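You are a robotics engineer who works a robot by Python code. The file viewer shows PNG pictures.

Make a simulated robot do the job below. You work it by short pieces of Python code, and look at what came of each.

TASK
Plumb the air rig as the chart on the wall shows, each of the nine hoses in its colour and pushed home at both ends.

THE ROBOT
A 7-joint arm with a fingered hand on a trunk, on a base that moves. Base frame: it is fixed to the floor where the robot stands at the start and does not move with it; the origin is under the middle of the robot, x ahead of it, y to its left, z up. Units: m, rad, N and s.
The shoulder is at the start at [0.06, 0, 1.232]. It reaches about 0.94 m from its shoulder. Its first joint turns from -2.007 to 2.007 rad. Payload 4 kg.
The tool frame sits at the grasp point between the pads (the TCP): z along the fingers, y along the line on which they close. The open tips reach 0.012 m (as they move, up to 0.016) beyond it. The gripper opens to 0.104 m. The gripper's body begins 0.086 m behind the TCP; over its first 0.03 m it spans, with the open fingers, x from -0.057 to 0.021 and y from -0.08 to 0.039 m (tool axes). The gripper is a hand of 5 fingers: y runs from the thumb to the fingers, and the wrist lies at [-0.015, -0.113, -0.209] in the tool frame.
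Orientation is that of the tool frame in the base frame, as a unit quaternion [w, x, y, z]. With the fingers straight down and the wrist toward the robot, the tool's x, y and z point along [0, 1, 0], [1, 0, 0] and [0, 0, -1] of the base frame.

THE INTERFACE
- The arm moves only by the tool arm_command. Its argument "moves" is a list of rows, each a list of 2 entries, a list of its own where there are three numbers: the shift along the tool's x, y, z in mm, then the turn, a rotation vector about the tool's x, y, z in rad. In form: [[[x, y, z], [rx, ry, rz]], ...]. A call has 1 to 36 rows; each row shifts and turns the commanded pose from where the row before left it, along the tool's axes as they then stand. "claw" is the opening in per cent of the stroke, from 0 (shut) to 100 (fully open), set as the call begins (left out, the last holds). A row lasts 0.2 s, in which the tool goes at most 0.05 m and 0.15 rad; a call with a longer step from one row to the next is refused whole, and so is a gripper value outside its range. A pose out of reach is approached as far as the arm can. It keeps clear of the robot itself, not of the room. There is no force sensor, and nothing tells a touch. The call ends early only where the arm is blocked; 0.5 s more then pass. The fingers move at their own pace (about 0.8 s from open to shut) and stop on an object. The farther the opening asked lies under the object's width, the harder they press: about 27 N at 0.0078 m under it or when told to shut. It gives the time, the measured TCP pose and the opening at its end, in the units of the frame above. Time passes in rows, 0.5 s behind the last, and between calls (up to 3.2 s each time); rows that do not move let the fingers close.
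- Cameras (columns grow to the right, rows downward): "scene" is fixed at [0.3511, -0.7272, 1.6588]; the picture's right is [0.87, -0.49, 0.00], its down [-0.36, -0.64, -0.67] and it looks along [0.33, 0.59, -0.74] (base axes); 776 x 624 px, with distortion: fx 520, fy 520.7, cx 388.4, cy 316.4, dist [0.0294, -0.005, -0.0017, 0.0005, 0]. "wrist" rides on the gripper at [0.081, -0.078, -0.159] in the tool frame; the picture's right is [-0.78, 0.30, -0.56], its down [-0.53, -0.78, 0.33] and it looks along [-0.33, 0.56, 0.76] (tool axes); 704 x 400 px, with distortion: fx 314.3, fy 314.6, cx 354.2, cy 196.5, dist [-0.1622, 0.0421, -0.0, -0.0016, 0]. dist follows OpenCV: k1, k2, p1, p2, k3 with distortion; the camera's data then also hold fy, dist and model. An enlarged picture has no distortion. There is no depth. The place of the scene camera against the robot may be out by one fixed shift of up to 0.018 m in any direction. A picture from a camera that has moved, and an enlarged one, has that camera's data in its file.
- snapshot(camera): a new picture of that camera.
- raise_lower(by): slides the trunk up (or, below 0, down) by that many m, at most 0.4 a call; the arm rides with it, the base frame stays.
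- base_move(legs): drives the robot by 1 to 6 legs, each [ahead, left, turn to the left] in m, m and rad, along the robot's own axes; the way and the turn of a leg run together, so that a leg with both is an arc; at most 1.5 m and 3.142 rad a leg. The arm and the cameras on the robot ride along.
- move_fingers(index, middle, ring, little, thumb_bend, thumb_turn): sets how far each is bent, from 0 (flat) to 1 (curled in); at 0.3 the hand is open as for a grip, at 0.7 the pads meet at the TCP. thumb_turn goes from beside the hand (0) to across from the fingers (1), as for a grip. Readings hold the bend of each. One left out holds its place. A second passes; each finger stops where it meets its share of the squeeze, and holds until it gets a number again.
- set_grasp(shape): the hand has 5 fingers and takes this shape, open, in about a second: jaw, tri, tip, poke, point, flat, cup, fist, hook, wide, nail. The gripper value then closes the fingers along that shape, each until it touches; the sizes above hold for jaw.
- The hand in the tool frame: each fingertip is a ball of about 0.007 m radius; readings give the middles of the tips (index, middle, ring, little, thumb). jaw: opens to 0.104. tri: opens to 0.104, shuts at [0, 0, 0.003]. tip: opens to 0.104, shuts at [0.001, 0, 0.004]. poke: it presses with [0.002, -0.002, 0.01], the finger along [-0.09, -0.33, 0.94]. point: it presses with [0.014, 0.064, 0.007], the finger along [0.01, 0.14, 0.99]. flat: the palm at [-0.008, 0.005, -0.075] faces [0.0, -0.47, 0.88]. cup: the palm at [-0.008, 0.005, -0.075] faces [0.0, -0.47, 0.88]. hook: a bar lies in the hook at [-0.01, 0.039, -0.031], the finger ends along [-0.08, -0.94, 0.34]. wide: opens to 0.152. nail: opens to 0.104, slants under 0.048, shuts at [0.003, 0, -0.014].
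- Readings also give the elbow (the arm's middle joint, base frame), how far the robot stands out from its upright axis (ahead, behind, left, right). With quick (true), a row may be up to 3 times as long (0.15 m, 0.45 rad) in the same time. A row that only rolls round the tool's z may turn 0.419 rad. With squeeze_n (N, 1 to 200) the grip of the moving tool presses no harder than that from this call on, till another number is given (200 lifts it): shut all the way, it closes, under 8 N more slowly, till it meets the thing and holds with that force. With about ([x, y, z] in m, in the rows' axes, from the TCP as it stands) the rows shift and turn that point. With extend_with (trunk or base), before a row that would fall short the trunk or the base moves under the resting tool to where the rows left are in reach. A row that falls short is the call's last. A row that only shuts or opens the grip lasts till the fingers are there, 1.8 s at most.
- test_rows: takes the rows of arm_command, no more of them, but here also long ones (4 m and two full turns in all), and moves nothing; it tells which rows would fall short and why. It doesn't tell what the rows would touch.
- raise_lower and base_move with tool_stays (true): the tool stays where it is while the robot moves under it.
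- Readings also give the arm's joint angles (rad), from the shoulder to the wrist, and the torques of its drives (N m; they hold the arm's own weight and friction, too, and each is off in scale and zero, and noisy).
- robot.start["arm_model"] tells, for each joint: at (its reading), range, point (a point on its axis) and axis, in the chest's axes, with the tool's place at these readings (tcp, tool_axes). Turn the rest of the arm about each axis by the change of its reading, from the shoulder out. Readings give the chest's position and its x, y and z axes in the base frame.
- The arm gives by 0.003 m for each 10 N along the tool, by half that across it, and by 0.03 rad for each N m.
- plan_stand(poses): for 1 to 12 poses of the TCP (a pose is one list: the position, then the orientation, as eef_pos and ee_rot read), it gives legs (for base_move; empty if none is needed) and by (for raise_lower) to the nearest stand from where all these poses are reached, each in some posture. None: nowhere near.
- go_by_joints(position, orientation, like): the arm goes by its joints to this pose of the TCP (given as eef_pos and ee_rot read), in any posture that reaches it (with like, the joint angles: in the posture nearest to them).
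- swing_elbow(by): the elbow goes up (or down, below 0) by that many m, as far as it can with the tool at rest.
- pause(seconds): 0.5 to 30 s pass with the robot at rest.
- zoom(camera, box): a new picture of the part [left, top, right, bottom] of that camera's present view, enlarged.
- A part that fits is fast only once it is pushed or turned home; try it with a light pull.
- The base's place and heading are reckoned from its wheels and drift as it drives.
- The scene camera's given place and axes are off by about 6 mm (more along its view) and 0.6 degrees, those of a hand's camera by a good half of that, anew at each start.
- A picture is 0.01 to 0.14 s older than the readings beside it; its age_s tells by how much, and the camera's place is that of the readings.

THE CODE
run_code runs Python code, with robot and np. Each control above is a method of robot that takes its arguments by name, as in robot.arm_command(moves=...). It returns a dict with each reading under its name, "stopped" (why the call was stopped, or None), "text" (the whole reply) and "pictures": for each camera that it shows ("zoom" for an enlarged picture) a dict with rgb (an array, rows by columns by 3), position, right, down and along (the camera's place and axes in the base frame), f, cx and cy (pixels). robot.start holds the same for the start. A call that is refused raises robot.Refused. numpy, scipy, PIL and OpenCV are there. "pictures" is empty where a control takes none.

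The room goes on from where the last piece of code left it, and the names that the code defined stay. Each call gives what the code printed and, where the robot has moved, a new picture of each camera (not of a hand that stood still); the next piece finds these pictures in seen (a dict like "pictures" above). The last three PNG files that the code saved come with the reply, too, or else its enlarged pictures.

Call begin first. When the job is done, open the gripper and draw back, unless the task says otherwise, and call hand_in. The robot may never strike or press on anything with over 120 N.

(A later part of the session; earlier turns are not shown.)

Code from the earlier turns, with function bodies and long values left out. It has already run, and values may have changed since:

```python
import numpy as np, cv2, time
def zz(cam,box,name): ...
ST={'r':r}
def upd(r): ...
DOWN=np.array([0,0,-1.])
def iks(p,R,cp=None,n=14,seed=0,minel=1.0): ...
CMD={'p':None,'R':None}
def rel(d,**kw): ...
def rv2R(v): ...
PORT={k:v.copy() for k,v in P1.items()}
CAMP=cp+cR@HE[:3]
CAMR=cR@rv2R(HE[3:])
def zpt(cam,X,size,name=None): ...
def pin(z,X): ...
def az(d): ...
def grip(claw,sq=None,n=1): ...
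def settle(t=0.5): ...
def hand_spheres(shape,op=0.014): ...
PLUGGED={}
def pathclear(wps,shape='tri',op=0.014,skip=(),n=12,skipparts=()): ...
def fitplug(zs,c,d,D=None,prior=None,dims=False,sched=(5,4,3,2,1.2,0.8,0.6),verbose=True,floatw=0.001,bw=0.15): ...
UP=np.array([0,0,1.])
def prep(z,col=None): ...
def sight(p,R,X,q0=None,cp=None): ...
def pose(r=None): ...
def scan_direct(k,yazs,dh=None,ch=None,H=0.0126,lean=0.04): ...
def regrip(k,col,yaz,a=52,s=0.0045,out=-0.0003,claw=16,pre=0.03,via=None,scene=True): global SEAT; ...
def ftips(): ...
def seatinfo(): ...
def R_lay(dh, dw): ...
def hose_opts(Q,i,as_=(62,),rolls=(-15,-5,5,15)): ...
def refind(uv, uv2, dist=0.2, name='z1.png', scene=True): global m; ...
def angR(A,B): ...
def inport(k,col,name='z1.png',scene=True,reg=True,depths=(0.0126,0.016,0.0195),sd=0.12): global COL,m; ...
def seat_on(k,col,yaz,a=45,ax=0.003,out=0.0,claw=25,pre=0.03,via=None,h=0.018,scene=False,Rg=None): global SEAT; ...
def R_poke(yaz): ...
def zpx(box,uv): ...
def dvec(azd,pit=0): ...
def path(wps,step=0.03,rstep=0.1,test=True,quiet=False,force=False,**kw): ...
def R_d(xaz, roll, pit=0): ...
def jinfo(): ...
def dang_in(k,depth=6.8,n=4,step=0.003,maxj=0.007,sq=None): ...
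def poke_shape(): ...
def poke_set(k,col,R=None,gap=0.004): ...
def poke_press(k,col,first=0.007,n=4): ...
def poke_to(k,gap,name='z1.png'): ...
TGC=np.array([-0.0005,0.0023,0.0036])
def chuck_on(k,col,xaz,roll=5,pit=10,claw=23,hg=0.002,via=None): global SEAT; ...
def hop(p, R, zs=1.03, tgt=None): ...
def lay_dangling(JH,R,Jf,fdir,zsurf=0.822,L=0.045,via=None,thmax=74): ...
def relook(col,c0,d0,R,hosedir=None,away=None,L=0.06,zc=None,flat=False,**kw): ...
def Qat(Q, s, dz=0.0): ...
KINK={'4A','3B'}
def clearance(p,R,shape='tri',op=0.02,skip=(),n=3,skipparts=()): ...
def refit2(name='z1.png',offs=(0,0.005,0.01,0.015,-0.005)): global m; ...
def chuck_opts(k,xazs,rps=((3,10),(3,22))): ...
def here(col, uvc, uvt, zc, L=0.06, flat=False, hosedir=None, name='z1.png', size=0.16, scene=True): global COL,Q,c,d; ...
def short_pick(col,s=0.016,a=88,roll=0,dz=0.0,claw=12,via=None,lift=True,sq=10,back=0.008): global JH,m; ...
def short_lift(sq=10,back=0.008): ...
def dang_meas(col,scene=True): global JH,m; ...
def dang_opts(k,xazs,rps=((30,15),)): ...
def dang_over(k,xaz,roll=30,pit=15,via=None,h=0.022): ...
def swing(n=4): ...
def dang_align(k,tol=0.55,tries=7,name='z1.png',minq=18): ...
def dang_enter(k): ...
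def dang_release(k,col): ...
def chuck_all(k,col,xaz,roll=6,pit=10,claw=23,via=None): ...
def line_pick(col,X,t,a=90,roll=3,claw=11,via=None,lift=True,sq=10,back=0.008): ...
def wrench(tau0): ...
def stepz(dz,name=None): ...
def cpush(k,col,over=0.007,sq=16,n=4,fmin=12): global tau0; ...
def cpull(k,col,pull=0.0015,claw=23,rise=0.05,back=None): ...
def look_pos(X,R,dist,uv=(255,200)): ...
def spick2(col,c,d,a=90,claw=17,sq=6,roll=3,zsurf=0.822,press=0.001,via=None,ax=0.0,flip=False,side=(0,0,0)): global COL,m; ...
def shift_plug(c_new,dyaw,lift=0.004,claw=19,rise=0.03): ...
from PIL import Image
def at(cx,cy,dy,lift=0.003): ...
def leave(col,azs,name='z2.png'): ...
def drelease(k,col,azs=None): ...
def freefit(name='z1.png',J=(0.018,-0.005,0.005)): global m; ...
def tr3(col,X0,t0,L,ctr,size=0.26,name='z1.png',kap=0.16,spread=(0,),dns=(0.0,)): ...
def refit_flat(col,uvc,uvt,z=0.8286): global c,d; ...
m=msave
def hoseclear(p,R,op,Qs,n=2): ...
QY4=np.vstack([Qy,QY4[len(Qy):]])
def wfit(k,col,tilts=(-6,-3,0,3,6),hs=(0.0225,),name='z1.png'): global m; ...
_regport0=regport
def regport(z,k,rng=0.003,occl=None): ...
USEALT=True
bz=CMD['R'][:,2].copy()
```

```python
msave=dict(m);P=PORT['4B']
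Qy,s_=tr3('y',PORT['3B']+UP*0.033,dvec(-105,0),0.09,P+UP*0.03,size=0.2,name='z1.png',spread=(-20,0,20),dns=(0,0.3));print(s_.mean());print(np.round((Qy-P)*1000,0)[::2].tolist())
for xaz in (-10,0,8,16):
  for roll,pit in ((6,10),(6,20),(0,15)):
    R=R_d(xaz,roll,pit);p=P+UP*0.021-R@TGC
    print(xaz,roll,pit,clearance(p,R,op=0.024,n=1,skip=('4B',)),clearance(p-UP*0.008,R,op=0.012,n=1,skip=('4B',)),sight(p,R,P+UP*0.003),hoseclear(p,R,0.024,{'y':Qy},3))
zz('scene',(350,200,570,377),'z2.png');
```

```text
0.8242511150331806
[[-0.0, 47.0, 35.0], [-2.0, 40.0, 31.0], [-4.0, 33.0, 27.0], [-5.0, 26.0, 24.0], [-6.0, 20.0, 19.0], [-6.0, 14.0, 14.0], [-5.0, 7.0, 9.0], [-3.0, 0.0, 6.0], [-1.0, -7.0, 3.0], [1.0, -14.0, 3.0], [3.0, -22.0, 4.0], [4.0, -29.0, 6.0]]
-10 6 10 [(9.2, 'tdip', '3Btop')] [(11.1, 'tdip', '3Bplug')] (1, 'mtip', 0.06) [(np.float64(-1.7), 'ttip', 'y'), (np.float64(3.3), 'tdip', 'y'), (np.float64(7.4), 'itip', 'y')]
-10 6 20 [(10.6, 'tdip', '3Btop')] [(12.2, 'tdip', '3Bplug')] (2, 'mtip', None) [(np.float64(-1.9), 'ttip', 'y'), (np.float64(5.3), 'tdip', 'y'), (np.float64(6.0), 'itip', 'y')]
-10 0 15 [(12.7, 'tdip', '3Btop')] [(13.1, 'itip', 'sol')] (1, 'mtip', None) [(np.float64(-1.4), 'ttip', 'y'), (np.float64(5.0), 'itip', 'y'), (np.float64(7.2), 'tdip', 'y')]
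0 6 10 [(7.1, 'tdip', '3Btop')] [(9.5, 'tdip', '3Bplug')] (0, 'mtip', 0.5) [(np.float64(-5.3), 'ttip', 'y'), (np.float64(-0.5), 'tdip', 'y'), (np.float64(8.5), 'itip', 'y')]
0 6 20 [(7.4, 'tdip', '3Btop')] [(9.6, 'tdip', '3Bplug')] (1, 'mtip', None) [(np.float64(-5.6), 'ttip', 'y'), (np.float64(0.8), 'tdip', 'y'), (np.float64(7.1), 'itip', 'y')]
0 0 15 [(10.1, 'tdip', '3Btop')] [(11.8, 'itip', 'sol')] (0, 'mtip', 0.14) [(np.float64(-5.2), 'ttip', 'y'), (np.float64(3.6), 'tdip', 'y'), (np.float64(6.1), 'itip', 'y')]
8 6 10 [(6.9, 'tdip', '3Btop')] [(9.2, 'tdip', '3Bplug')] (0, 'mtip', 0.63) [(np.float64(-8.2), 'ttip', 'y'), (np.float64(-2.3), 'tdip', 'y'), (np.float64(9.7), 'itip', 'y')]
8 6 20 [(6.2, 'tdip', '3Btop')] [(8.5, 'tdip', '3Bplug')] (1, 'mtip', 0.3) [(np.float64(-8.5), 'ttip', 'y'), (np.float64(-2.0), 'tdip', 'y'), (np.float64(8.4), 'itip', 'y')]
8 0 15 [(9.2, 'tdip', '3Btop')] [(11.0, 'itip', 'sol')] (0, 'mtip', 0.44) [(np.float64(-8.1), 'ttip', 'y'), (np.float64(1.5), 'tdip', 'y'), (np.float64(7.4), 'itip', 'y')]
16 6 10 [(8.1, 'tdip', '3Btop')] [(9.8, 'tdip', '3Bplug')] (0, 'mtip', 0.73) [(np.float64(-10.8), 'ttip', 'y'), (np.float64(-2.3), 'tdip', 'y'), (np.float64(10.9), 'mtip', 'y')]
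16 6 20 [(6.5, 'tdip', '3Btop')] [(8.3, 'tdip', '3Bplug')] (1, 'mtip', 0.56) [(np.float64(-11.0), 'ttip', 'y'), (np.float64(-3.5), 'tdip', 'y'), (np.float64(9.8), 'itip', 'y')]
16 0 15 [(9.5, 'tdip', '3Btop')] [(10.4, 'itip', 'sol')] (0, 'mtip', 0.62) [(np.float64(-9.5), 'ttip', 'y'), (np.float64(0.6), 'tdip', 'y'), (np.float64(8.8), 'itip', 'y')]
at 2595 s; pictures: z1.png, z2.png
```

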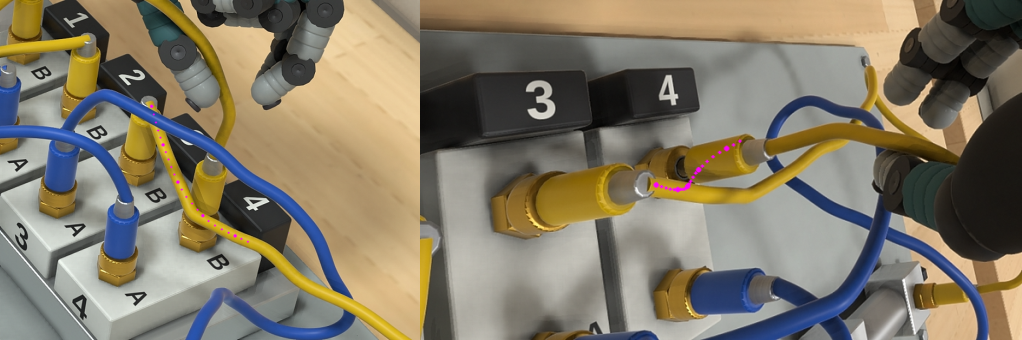

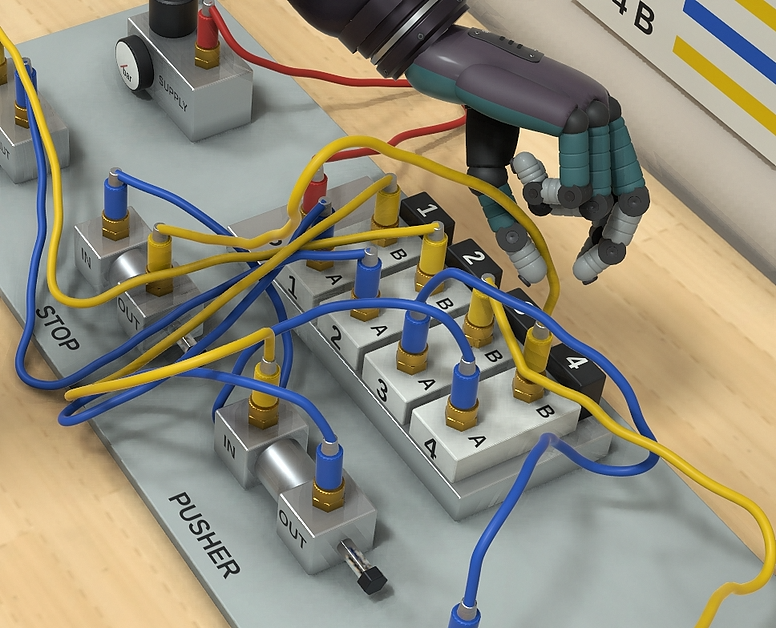

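```python
m=msave;R=R_d(2,3,8);pg=P+UP*0.021-R@TGC
print(clearance(pg,R,op=0.022,n=2,skip=('4B',)),hoseclear(pg,R,0.022,{'y':QY4},3),sight(pg,R,P))
b=CMD['p']-pose()[0]
path([(pg+[0,0.002,0.068],R,0.004)],claw=21,rstep=0.05,quiet=True);upd(robot.pause(seconds=1))
USEALT=False
inport('4B','y','z1.png',depths=(0.0185,),sd=0.2);zpt('scene',PORT['4B']+UP*0.045,0.2,'z2.png');
```

```text
[(9.1, 'tdip', '3Btop'), (11.7, 'tdip', '3Bplug')] [(np.float64(-1.5), 'mtip', 'y'), (np.float64(-0.9), 'ttip', 'y'), (np.float64(0.2), 'tdip', 'y')] (1, 'mtip', 0.58)
at [ 0.9264 -0.1786  0.9859] err mm [-1.1 -3.1  3.1] rad [-0.005 -0.005  0.   ] open 0.0231
  t=2600.4 inl [39, 46] reg 3.3 [-0.8  1.  -0.4] hand [11.2 -2.7 76.5] H 18.1 tilt [-2.3 -2.2] open 0.0231
at 2600 s; pictures: scene, wrist, z1.png, z2.png
```

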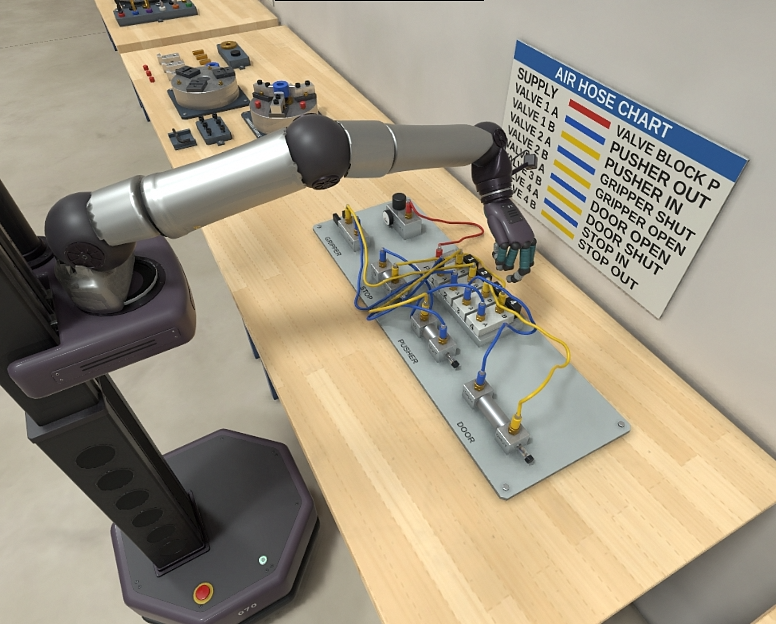

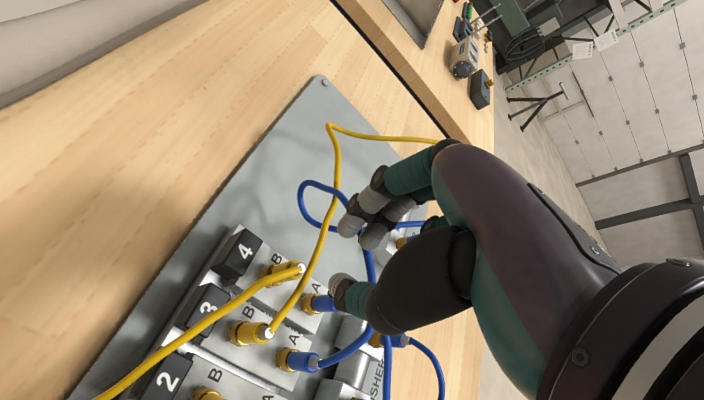

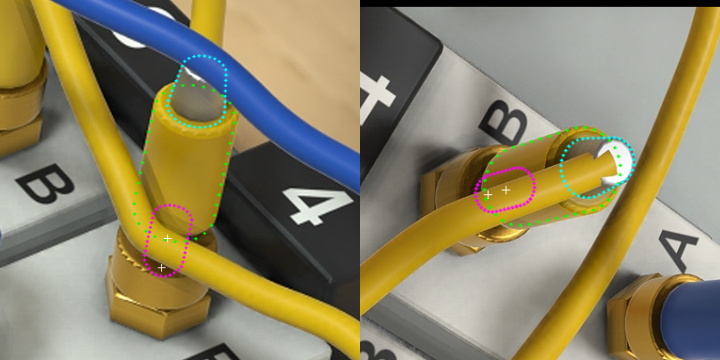

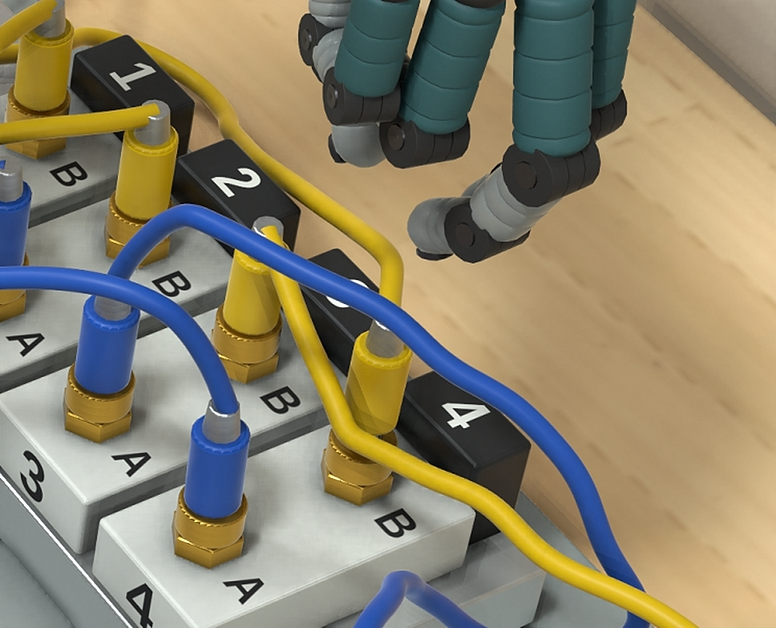

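```python
msave=dict(m);J=m['c']-m['d']*0.021
Q2,s_=tr3('y',J,dvec(55,0),0.09,P+np.array([0.01,0.03,0.035]),size=0.2,name='z1.png',spread=(-20,0,20),dns=(-0.3,0,0.3));print(s_.mean());print(np.round((Q2-P)*1000,0)[::2].tolist())
for xaz in (2,8,14):
    R=R_d(xaz,3,8);p=P+UP*0.020-R@TGC
    print(xaz,clearance(p,R,op=0.023,n=1,skip=('4B',)),[min(hoseclear(p+UP*dz,R,0.023,{nm:Qq},1)[0] for dz in np.arange(0,0.04,0.004)) for nm,Qq in (('Y4',QY4),('Y2',Q2))])
zz('scene',(350,200,570,377),'z2.png');
```

```text
0.8455623767857966
[[8.0, 6.0, 41.0], [12.0, 12.0, 38.0], [16.0, 17.0, 34.0], [21.0, 22.0, 32.0], [24.0, 29.0, 30.0], [27.0, 36.0, 28.0], [30.0, 43.0, 24.0], [33.0, 49.0, 20.0], [35.0, 55.0, 15.0], [38.0, 62.0, 12.0], [40.0, 69.0, 8.0], [43.0, 75.0, 4.0]]
2 [(8.5, 'tdip', '3Btop')] [(np.float64(-3.5), 'ttip', 'Y4'), (np.float64(3.7), 'ttip', 'Y2')]
8 [(8.5, 'tdip', '3Btop')] [(np.float64(-5.4), 'ttip', 'Y4'), (np.float64(5.4), 'ttip', 'Y2')]
14 [(9.3, 'tdip', '3Btop')] [(np.float64(-7.6), 'ttip', 'Y4'), (np.float64(6.8), 'ttip', 'Y2')]
at 2600 s; pictures: z1.png, z2.png
```

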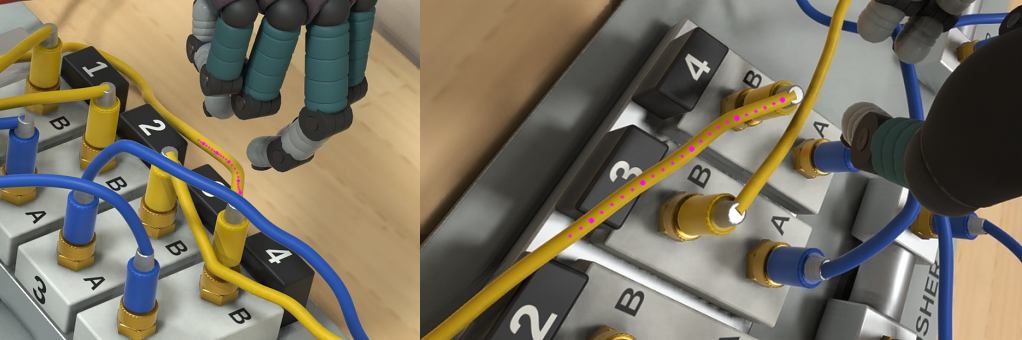

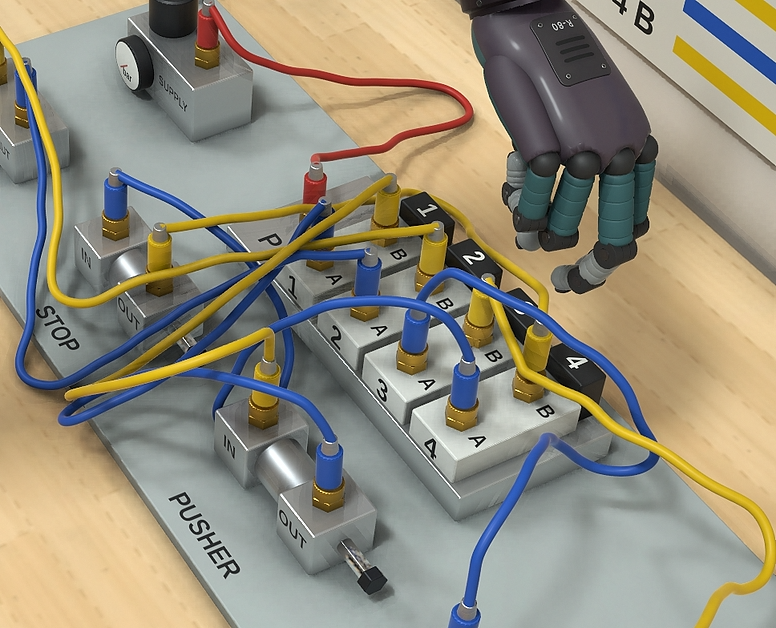

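```python
m=msave;m['h']=18.6
chuck_on('4B','y',2,3,8,claw=22)
inport('4B','y','z3.png',sd=0.1,depths=(0.0186,))
cc=m['c'].copy();cc[:2]=0.4*cc[:2]+0.6*P[:2];e=cc+UP*0.002-(m['pt']+m['Rt']@TGC);print('   e',np.round(e*1000,1))
```

```text
clear [(7.9, 'tdip', '3Btop')] [(10.6, 'tdip', '3Bplug')]
  t=2602.6 inl [38, 68] reg 3.2 [ 0.5  0.5 -0.8] hand [ 4.1  1.  34.3] H 18.9 tilt [-2.5 -2.6] open 0.0241
   e [ -0.3  -1.  -29.1]
at [ 0.9271 -0.1788  0.9154] err mm [-1.4 -2.6  3.6] rad [-0.005 -0.005  0.   ] open 0.0242
   e(kin) [ 0.8  1.3 -0.4]
   e(kin) [-0.8 -1.   0.4]
  t=2606.2 inl [32, 69] reg 3.0 [ 0.3  0.5 -0.7] hand [-0.7  1.   2.9] H 19.2 tilt [-3. -3.] open 0.0242
   e [-0.9  0.6  2.7]
at 2606 s; pictures: scene, wrist, z1.png, z2.png, z3.png
```

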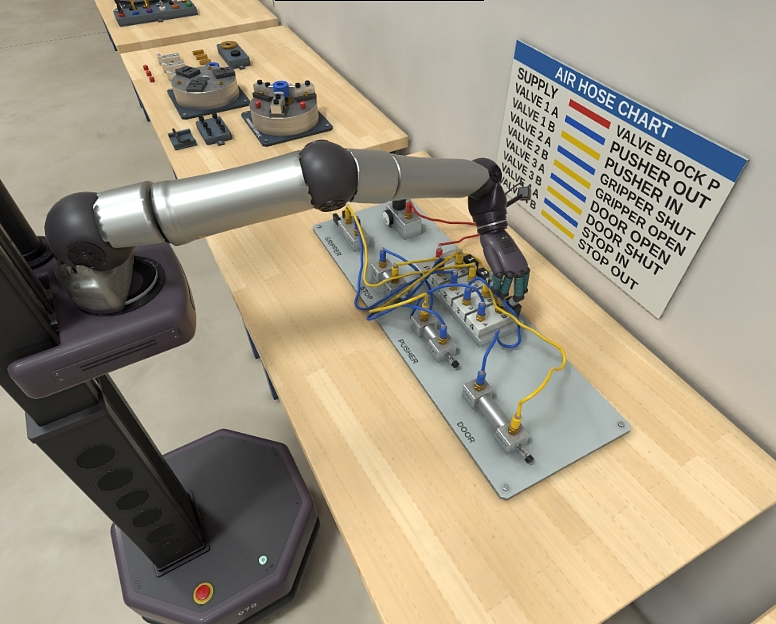

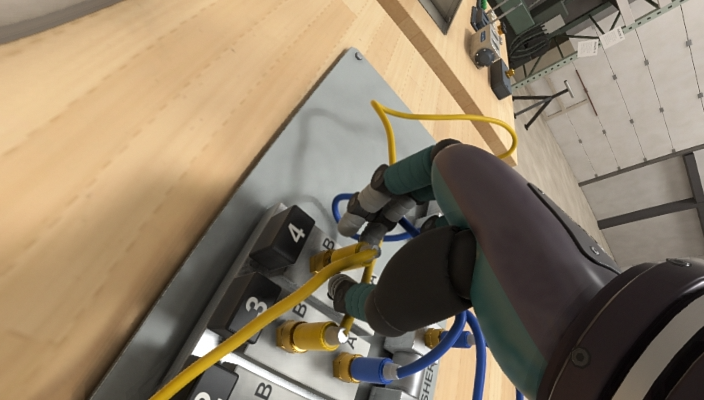

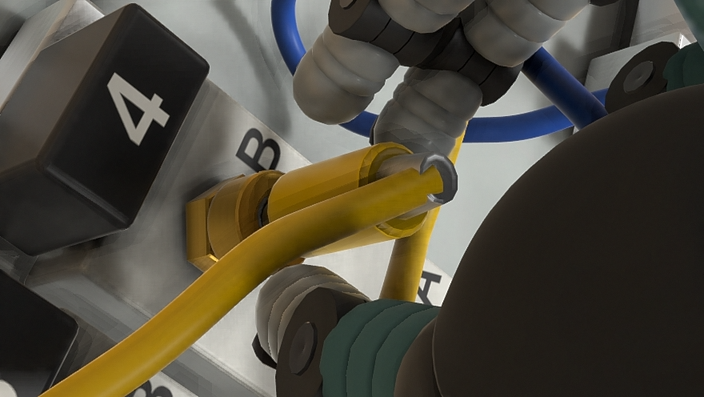

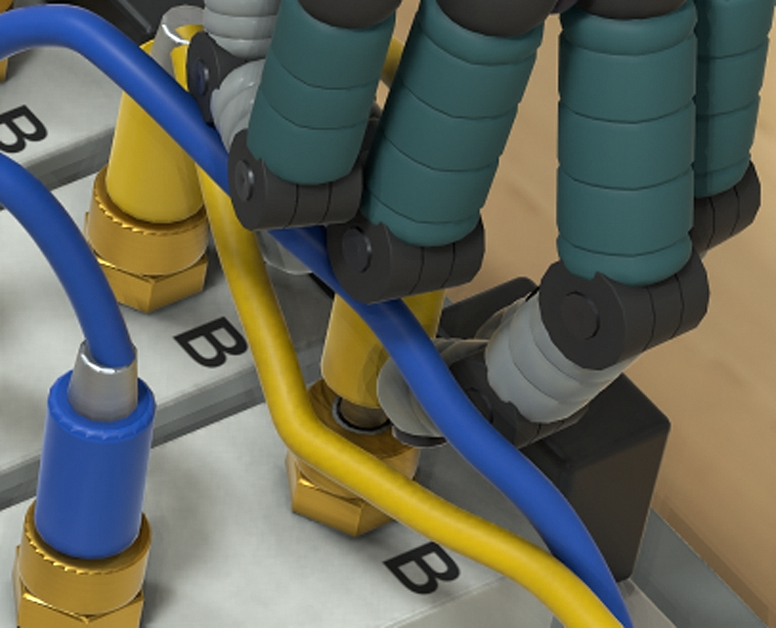

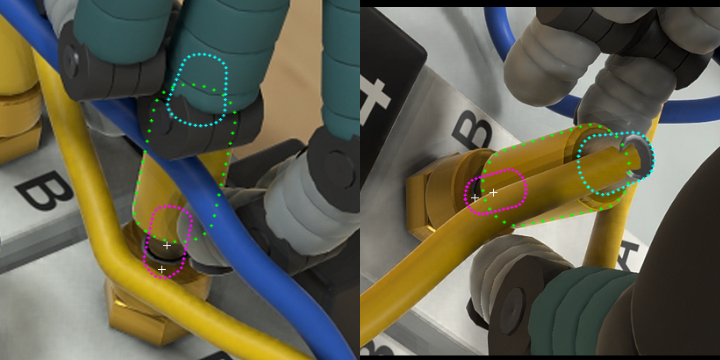

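```python
rel(e,test=False,quiet=True);settle()
inport('4B','y',None,sd=0.1,depths=(0.0186,))
cc=m['c'].copy();cc[:2]=0.4*cc[:2]+0.6*P[:2];e=cc+UP*0.002-(m['pt']+m['Rt']@TGC);print('   e',np.round(e*1000,1))
if np.linalg.norm(e)<0.0022:
    ok=cpush('4B','y');print('pushed',ok)
zpt('scene',P+UP*0.015,0.09,'z2.png');
```

```text
t=2607.4 inl [29, 55] reg 3.3 [ 0.4 -0.6  0.3] hand [0.1 1.3 7.1] H 19.0 tilt [-3.3 -3.1] open 0.0242
   e [-0.8  0.1 -1.6]
   [[8.7, 8.2, 3.6], [-8.8, 8.8, 3.9], [0.2, -11.9, 1.3]] 0.0069
at [ 0.9298 -0.1783  0.9132] err mm [ 1.4 -4.  12.6] rad [-0.007 -0.007  0.   ] open 0.0066
  t=2611.0 inl [22, 49] reg 3.3 [-0.5  0.6 -0.3] hand [-1.1  1.2  5.8] H 16.0 tilt [-3.7 -2.8] open 0.0066
    give [ 1.4 -3.9 12.3] F [  2.2   0.1 -14.6] [[8.7, 8.2, 3.6], [-8.8, 8.8, 3.9], [0.5, -10.2, 1.8]]
at [ 0.9285 -0.1775  0.909 ] err mm [ 1.7 -2.  10.9] rad [-0.009 -0.007  0.001] open 0.0066
  t=2612.4 inl [0, 48] reg 3.1 [-1.3 -0.3  1.1] hand [-0.4  0.9  5.2] H 14.4 tilt [ 0.  -1.1] open 0.0066
    give [ 1.6 -2.1 10.8] F [ -1.3  -0.9 -11.6] [[8.7, 8.2, 3.6], [-8.8, 8.8, 3.9], [0.5, -10.2, 1.8]]
at [ 0.9284 -0.1777  0.9087] err mm [ 1.6 -1.7 13.1] rad [-0.009 -0.009  0.001] open 0.0066
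  t=2613.2 inl [0, 50] reg 2.9 [-1.4 -0.4  1.2] hand [0.2 0.3 3.6] H 15.6 tilt [-1.  -2.5] open 0.0066
    give [ 1.5 -2.  12.9] F [  0.1  -2.4 -16.8] [[8.7, 8.2, 3.6], [-8.8, 8.8, 3.9], [0.5, -10.2, 1.8]]
at [ 0.9276 -0.1781  0.9072] err mm [ 1.2 -1.  14.1] rad [-0.009 -0.009  0.001] open 0.0067
  t=2614.2 inl [0, 54] reg 2.9 [-2.2 -0.1  1.4] hand [-0.2  0.4  3.7] H 15.6 tilt [-0.4 -2. ] open 0.0067
    give [ 1.2 -1.  14. ] F [  0.   -2.9 -20.1] [[8.8, 7.8, 4.1], [-8.8, 8.8, 3.9], [-1.0, -11.1, 2.1]]
pushed False
at 2614 s; pictures: scene, wrist, z1.png, z2.png
```

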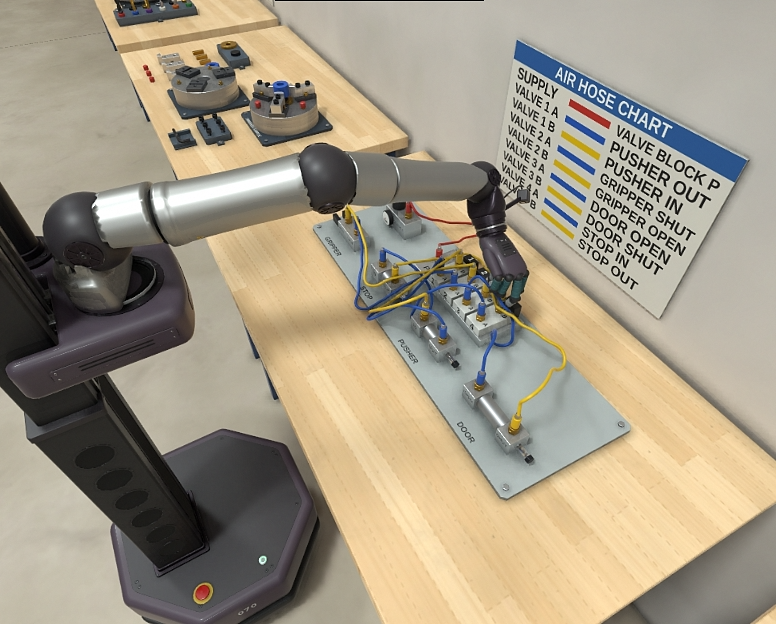

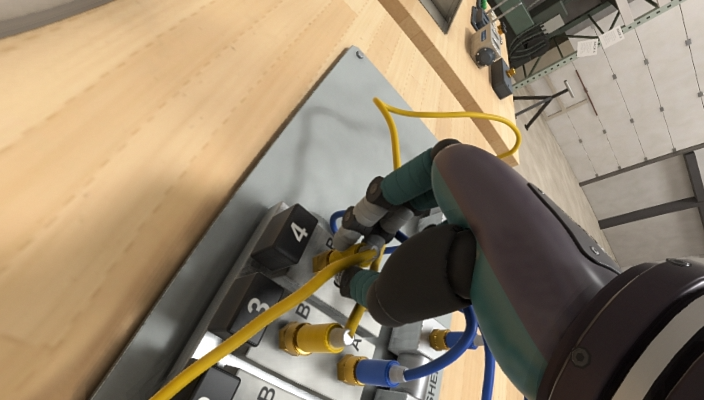

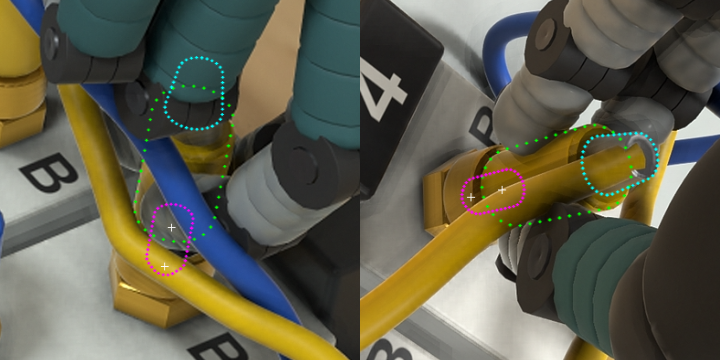

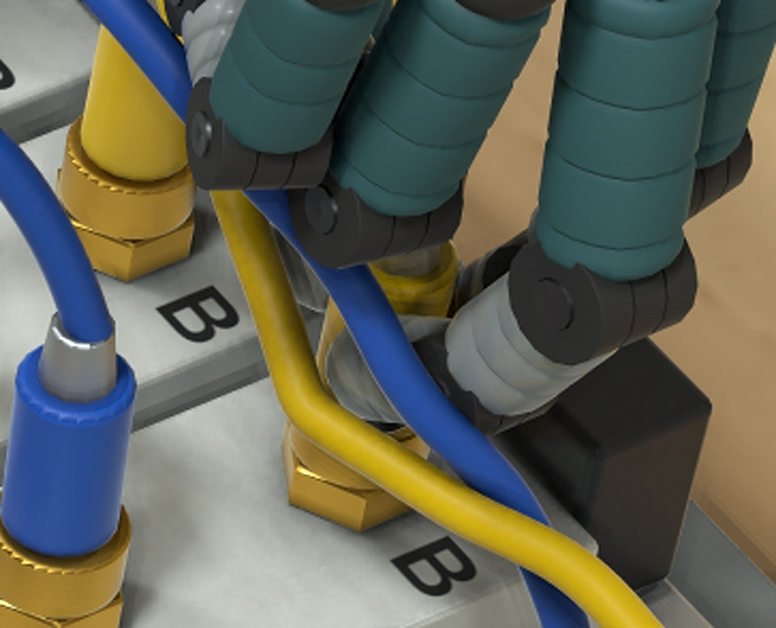

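```python
cpull('4B','y',claw=22,rise=0.075)
zpt('scene',P+UP*0.015,0.09,'z2.png');
```

```text
pull: hand rose 3.0 mm, give 1.5 F [-3.9 -1.   4.6]
  t=2615.8 inl [4, 46] reg 3.2 [-1.1  0.4  0.3] hand [0.1 1.  6.9] H 12.8 tilt [ 1.5 -0.1] open 0.0063
at [ 0.9278 -0.1788  0.909 ] err mm [ 1.4 -1.7  9.9] rad [-0.005 -0.009  0.   ] open 0.0064
at [ 0.928  -0.1789  0.9093] err mm [ 1.6 -1.8  5.2] rad [-0.005 -0.005  0.002] open 0.0064
at [ 0.9259 -0.1796  0.9827] err mm [-0.5 -2.5  3.6] rad [-0.003 -0.007  0.002] open 0.0237
  t=2621.4 inl [43, 52] reg 3.4 [ 0.6 -0.4  0. ] hand [10.9 -4.6 79.5] H 11.7 tilt [-0.1 -0.4] open 0.0237
{'DO': 'b', 'DS': 'y', 'PI': 'y', 'PO': 'b', '4A': 'b', '3B': 'y', '3A': 'b', 'P': 'r', 'SUP': 'r', 'SI': 'b', '1A': 'b', 'GO': 'y', 'GS': 'b', '2A': 'b', '2B': 'y', '1B': 'y', 'SO': 'y', '4B': 'y'}
at 2621 s; pictures: scene, wrist, z3.png, z2.png
```

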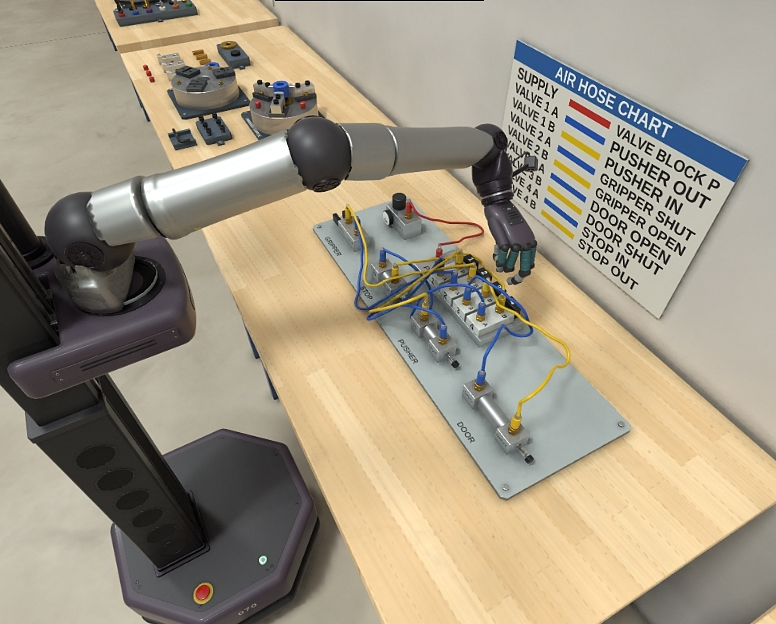

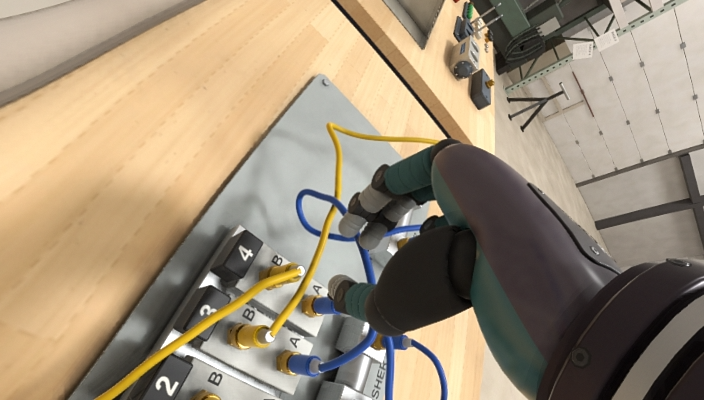

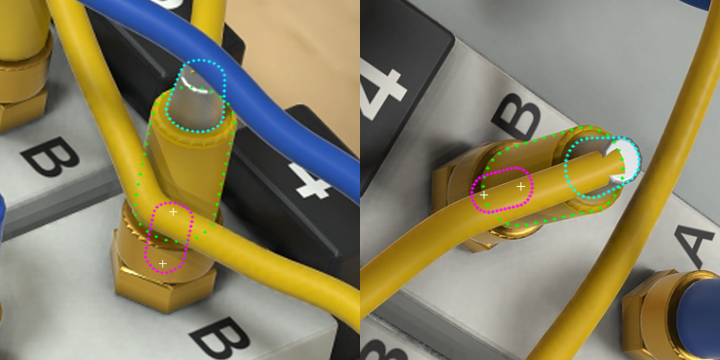

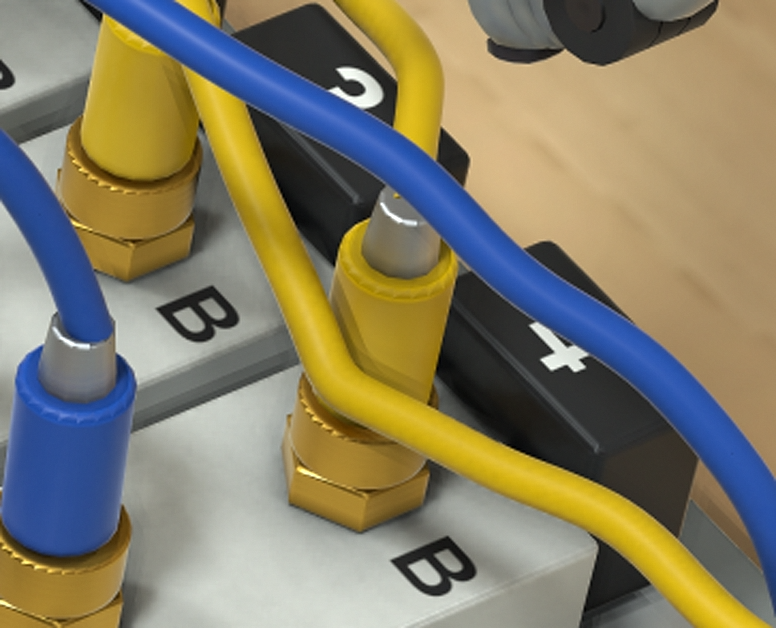

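```python
regport=_regport0
path([(np.r_[CMD['p'][:2],1.04],None,0.015),(np.array([0.80,-0.02,1.10]),R_d(30,15,10)),(np.array([0.76,0.08,1.12]),R_d(45,15,10))],quiet=True);settle()
from PIL import ImageDraw
ORDER=['SUP','P','1A','PO','1B','PI','2A','GS','2B','GO','3A','DO','3B','DS','4A','SI','4B','SO']
def sheet(cam,keys,name,size=0.055,cols=6,w=250):
    ims=[]
    for k in keys:
        z=zpt(cam,PORT[k]+UP*0.008,size);im=Image.fromarray(z['rgb']);W,H=im.size;s=min(W,H);im=im.crop(((W-s)//2,(H-s)//2,(W+s)//2,(H+s)//2)).resize((w,w),Image.LANCZOS)
        ImageDraw.Draw(im).text((4,4),k,fill=(255,0,255));ims.append(im)
    rows=(len(ims)+cols-1)//cols;S=Image.new('RGB',(cols*w,rows*w))
    for i,im in enumerate(ims): S.paste(im,((i%cols)*w,(i//cols)*w))
    S.save(name)
sheet('scene',ORDER,'z1.png'); print(PORT['DO'],PORT['DS'])
```

```text
[ 0.7774 -0.3123  0.8823] [ 0.7741 -0.4163  0.8822]
at 2626 s; pictures: scene, wrist, z1.png
```

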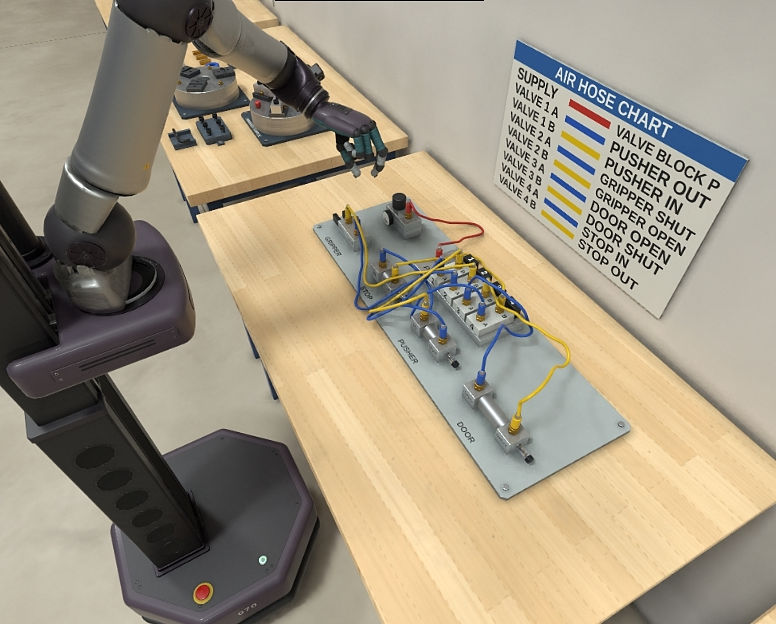

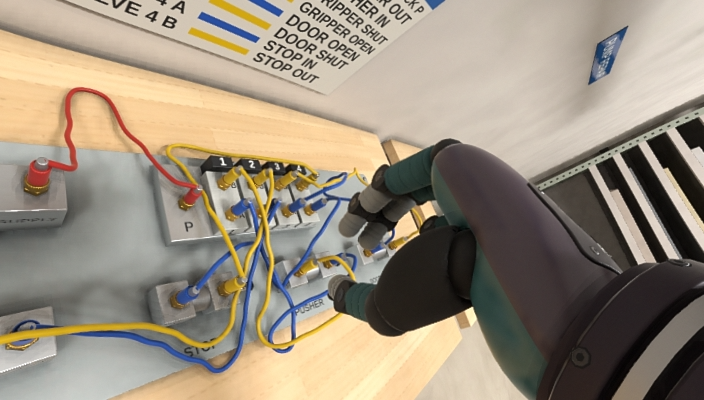

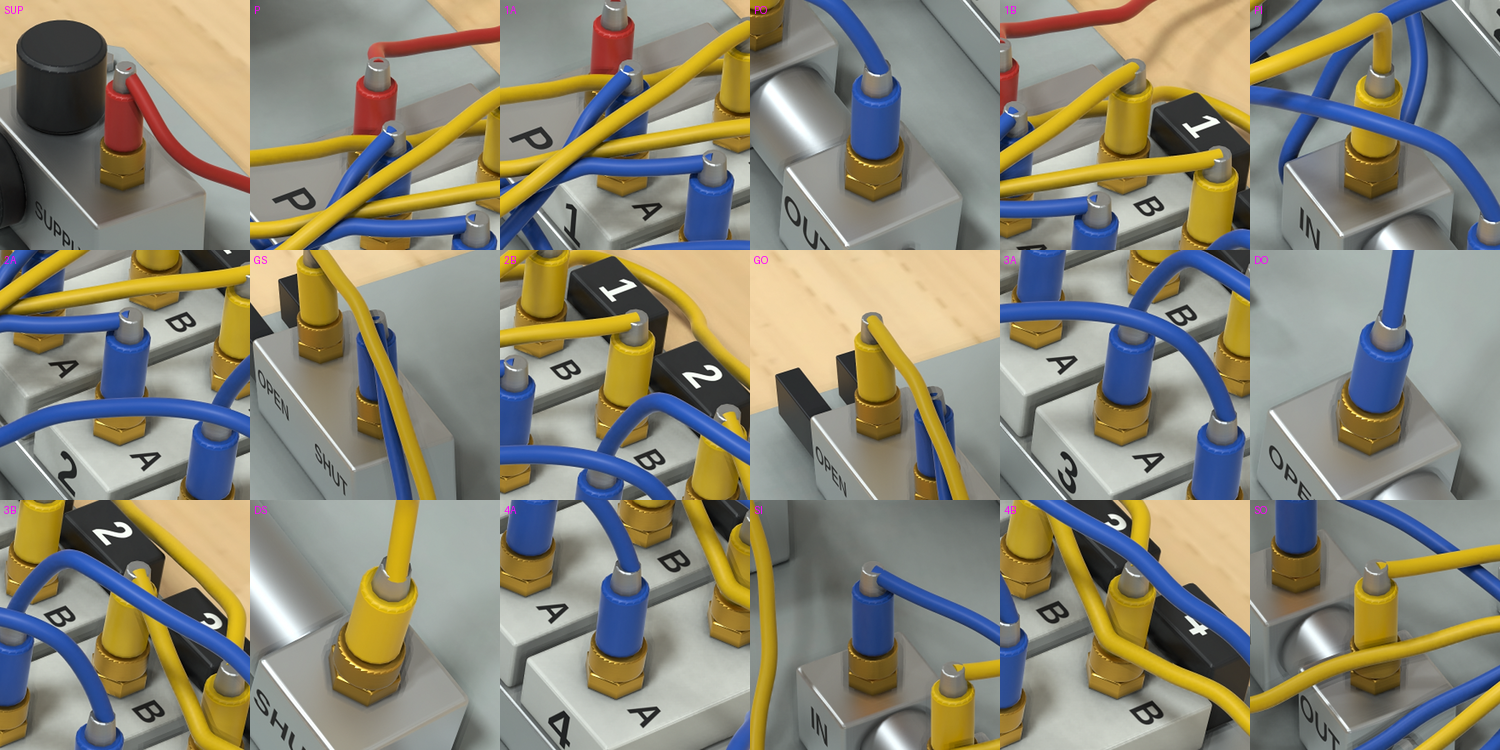

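```python
def campose(C,X,u=170,rolls=range(-180,180,15),vv=200):
    C=np.array(C,float);w=np.array(X)-C;w/=np.linalg.norm(w);out=[]
    v=np.array([(u-354.2)/314.3,(vv-196.5)/314.6,1]);v/=np.linalg.norm(v)
    a=np.array([1.,0,0]);a=a-v*(a@v);a/=np.linalg.norm(a);Fc=np.c_[a,np.cross(v,a),v]
    up=UP-w*(UP@w);up/=np.linalg.norm(up)
    for r in rolls:
        a2=rv2R(w*np.radians(r))@up;Rc=np.c_[a2,np.cross(w,a2),w]@Fc.T;R=Rc@CAMR.T;p=C-R@CAMP
        S=[(p+R@np.array(c_),r_) for c_,r_ in hand_spheres('tri',0.024).values()]
        zt=min(X_[2]-r_ for X_,r_ in S)-0.822
        ov=[X_[2]-r_-0.985 for X_,r_ in S if X_[0]+r_>0.665 and -0.47<X_[1]+r_ and X_[1]-r_<0.37]
        if zt<0.06 or (ov and min(ov)<0): continue
        s=iks(p,R,n=5,minel=1.0)
        if s: out.append((r,round(s[0][0],2),np.round(s[0][1],2),round(zt,3),p,R,np.round(s[0][2],2)))
    return out
for C,X in (((0.56,-0.33,0.96),(0.84,-0.15,0.89)),((0.56,0.33,0.96),(0.84,0.1,0.89))):
    print(C)
    for o in campose(C,X,rolls=range(-90,91,20)): print('  ',o[:4],np.round(o[4],3),o[6])
```

```text
(0.56, -0.33, 0.96)
   (-90, 0.69, array([1.27, 1.04, 0.27, 1.87, 0.98, 1.08, 0.99]), np.float64(0.081)) [ 0.649 -0.16   0.96 ] [ 0.37 -0.26  1.37]
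   (-30, 0.53, array([1.25, 1.08, 0.31, 1.58, 1.04, 1.47, 2.2 ]), np.float64(0.111)) [ 0.702 -0.218  1.024] [ 0.38 -0.26  1.36]
   (-10, 0.46, array([ 1.23,  1.15,  0.3 ,  1.45, -2.01, -1.55, -0.56]), np.float64(0.111)) [ 0.721 -0.247  1.024] [ 0.39 -0.27  1.33]
   (10, 0.47, array([ 1.26,  1.25,  0.35,  1.33, -1.96, -1.54, -0.19]), np.float64(0.111)) [ 0.737 -0.276  1.012] [ 0.38 -0.29  1.3 ]
(0.56, 0.33, 0.96)
   (-30, 0.68, array([-1.08,  0.96, -0.15,  1.88,  1.43, -1.33, -1.8 ]), np.float64(0.111)) [0.71  0.23  1.027] [0.41 0.28 1.39]
   (-10, 0.63, array([-1.18,  0.99, -0.24,  1.96,  1.52, -1.38, -1.37]), np.float64(0.111)) [0.687 0.203 1.027] [0.39 0.3  1.38]
   (10, 0.59, array([-1.26,  1.05, -0.3 ,  2.  ,  1.65, -1.42, -0.97]), np.float64(0.111)) [0.665 0.179 1.015] [0.37 0.32 1.36]
   (30, 0.55, array([-1.29,  1.14, -0.29,  2.  ,  1.8 , -1.45, -0.58]), np.float64(0.112)) [0.644 0.161 0.993] [0.37 0.33 1.34]
   (50, 0.53, array([-1.27,  1.23, -0.25,  1.95,  1.93, -1.48, -0.22]), np.float64(0.091)) [0.629 0.151 0.963] [0.37 0.34 1.31]
   (70, 0.51, array([-1.23,  1.3 , -0.19,  1.86,  2.03, -1.5 ,  0.13]), np.float64(0.061)) [0.62  0.15  0.929] [0.39 0.35 1.28]
at 2626 s; pictures: none, as the robot has not moved
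```

```python
o=campose((0.56,0.33,0.965),(0.84,0.1,0.89),rolls=(-20,))[0];pA,RA=o[4],o[5];print(o[:4],pA)
wps=[(np.r_[pA[:2]+[0.03,0],1.15],RA),(pA,RA)];print(pathclear(wps))
path(wps,quiet=True);settle();print(ST['r']['joint angles'],ST['r']['elbow'])
sheet('wrist',ORDER,'z1.png',size=0.045)
```

```text
(-20, 0.65, array([-1.12,  0.95, -0.19,  1.93,  1.46, -1.35, -1.59]), np.float64(0.116)) [0.6994 0.2156 1.0309]
[(194.1, 'ttip', 'SItop', 0.08), (116.0, 'cam', 'table', 1.0)]
[-0.607, 0.983, 0.398, 1.944, 1.168, -1.768, -1.691] [0.5137, 0.1942, 1.3838]
at 2632 s; pictures: scene, wrist, z1.png
```

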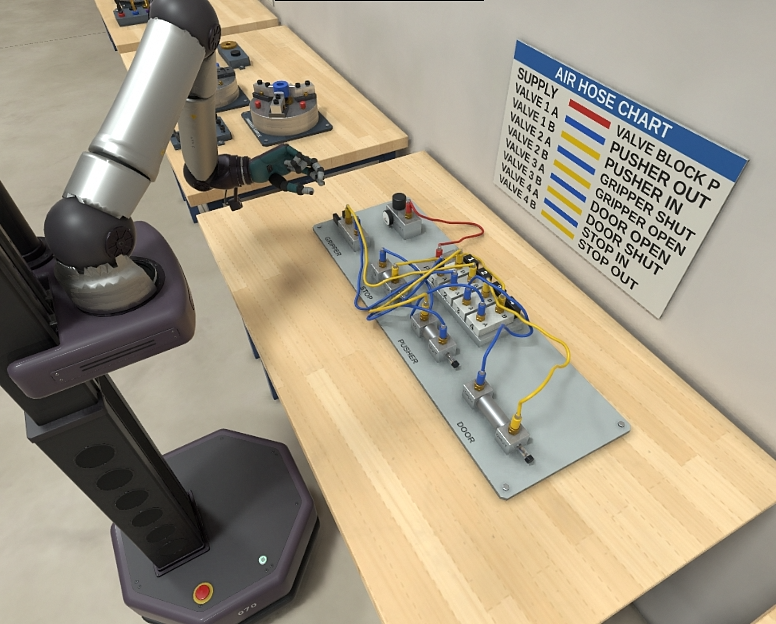

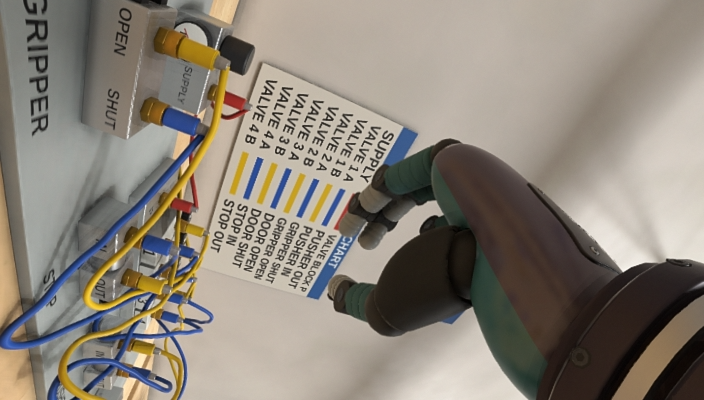

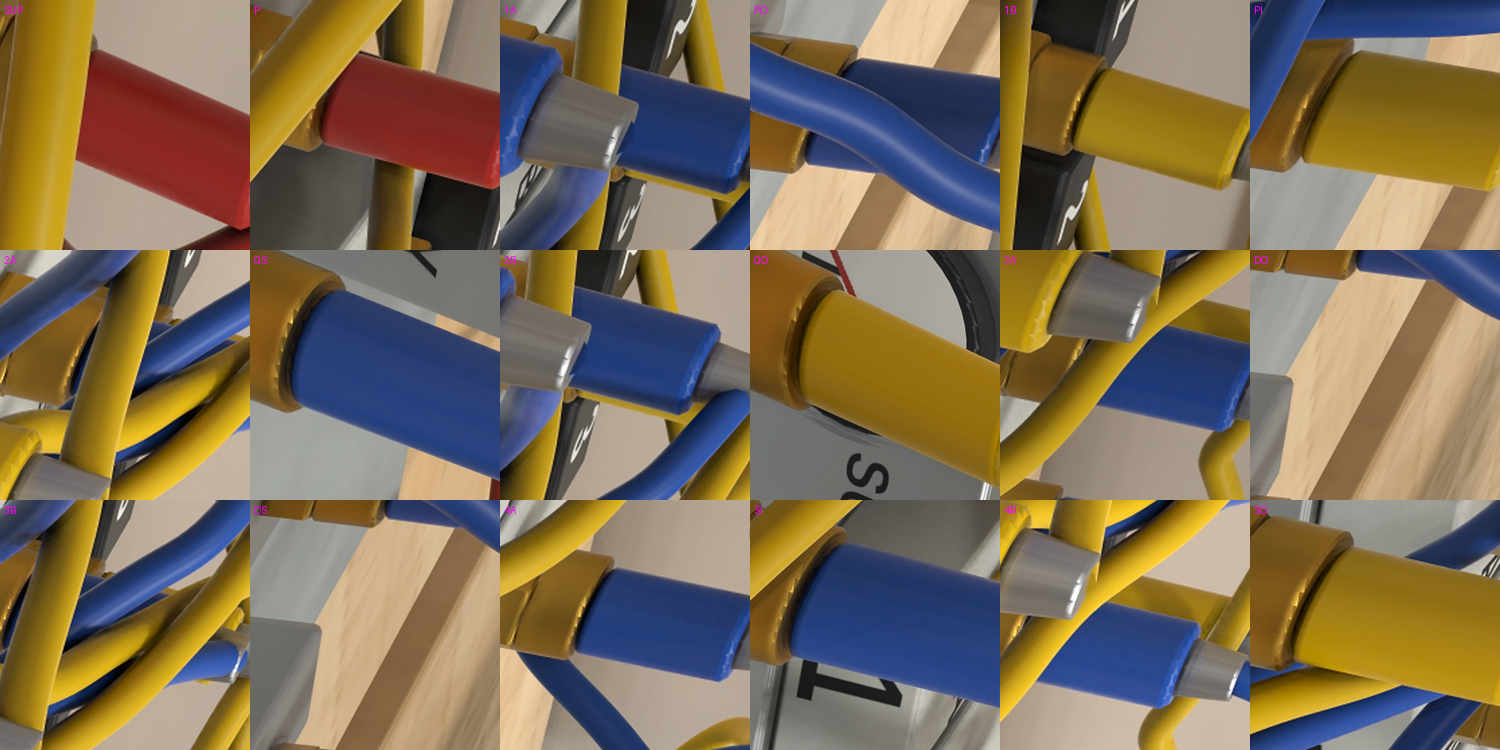

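```python
def side(k,size=0.075):
    col=PLUGGED[k];P=PORT[k];zw=prep(zpt('wrist',P+UP*0.010,size),col);sh,rs_=regport(zw,k,rng=0.006)
    if rs_>2.0: zw['position']=zw['position']+sh;zw['exact']=True
    def prior(cc,dd):
        x=cc+dd*((P[2]-0.003-cc[2])/dd[2]);return np.r_[(x-P)[:2]/0.0004,dd[:2]/0.03]
    best=None
    for h in (0.0123,0.0145):
        c2,d2,q=fitplug([zw],P+UP*h,DOWN,sched=(2.0,1.2,0.7,0.5),bw=0.2,verbose=False,prior=prior)
        if best is None or q[0]>best[0]: best=(q[0],c2,d2)
    H=(best[1][2]-P[2])*1000
    # upright crop
    a=pin(zw,P);b=pin(zw,P+UP*0.01);u=b-a;s=np.linalg.norm(u)/10;ang=np.degrees(np.arctan2(u[0],-u[1]))
    M=cv2.getRotationMatrix2D((float(a[0]),float(a[1])),ang,8/s);M[:,2]+=np.array([125,215])-a
    im=Image.fromarray(cv2.warpAffine(zw['rgb'],M,(250,300),flags=cv2.INTER_CUBIC));dr=ImageDraw.Draw(im);dr.text((4,4),'%s H %.1f inl %d reg %.1f'%(k,H,best[0],rs_),fill=(255,0,255))
    print(k,'H %.1f'%H,'inl',best[0],'reg %.1f'%rs_,np.round(sh*1000,1));return im
def sides(keys,name,cols=5):
    ims=[side(k) for k in keys];rows=(len(ims)+cols-1)//cols;S=Image.new('RGB',(cols*250,rows*300))
    for i,im in enumerate(ims): S.paste(im,((i%cols)*250,(i//cols)*300))
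    S.save(name)
sides(['GO','GS','SI','SO','PI','PO','P','1B','4A','SUP'],'z1.png')
```

```text
GO H 12.6 inl 76 reg 3.2 [ 0.7  0.3 -1.3]
GS H 12.4 inl 72 reg 3.2 [ 0.7  0.3 -1.5]
SI H 15.4 inl 85 reg 2.8 [-0.1  1.2  2.1]
SO H 15.1 inl 67 reg 3.8 [-0.2  0.8  1.6]
PI H 13.3 inl 60 reg 3.7 [ 0.6  0.6 -0.7]
PO H 14.2 inl 58 reg 3.3 [-0.1  0.6  1.1]
P H 15.0 inl 58 reg 2.3 [-1.  -0.1  2.6]
1B H 14.1 inl 67 reg 3.9 [0.2 0.7 0.7]
4A H 14.5 inl 90 reg 4.0 [0.  0.8 1.2]
SUP H 13.4 inl 92 reg 2.3 [ 0.4  0.7 -0.1]
at 2632 s; pictures: z1.png
```

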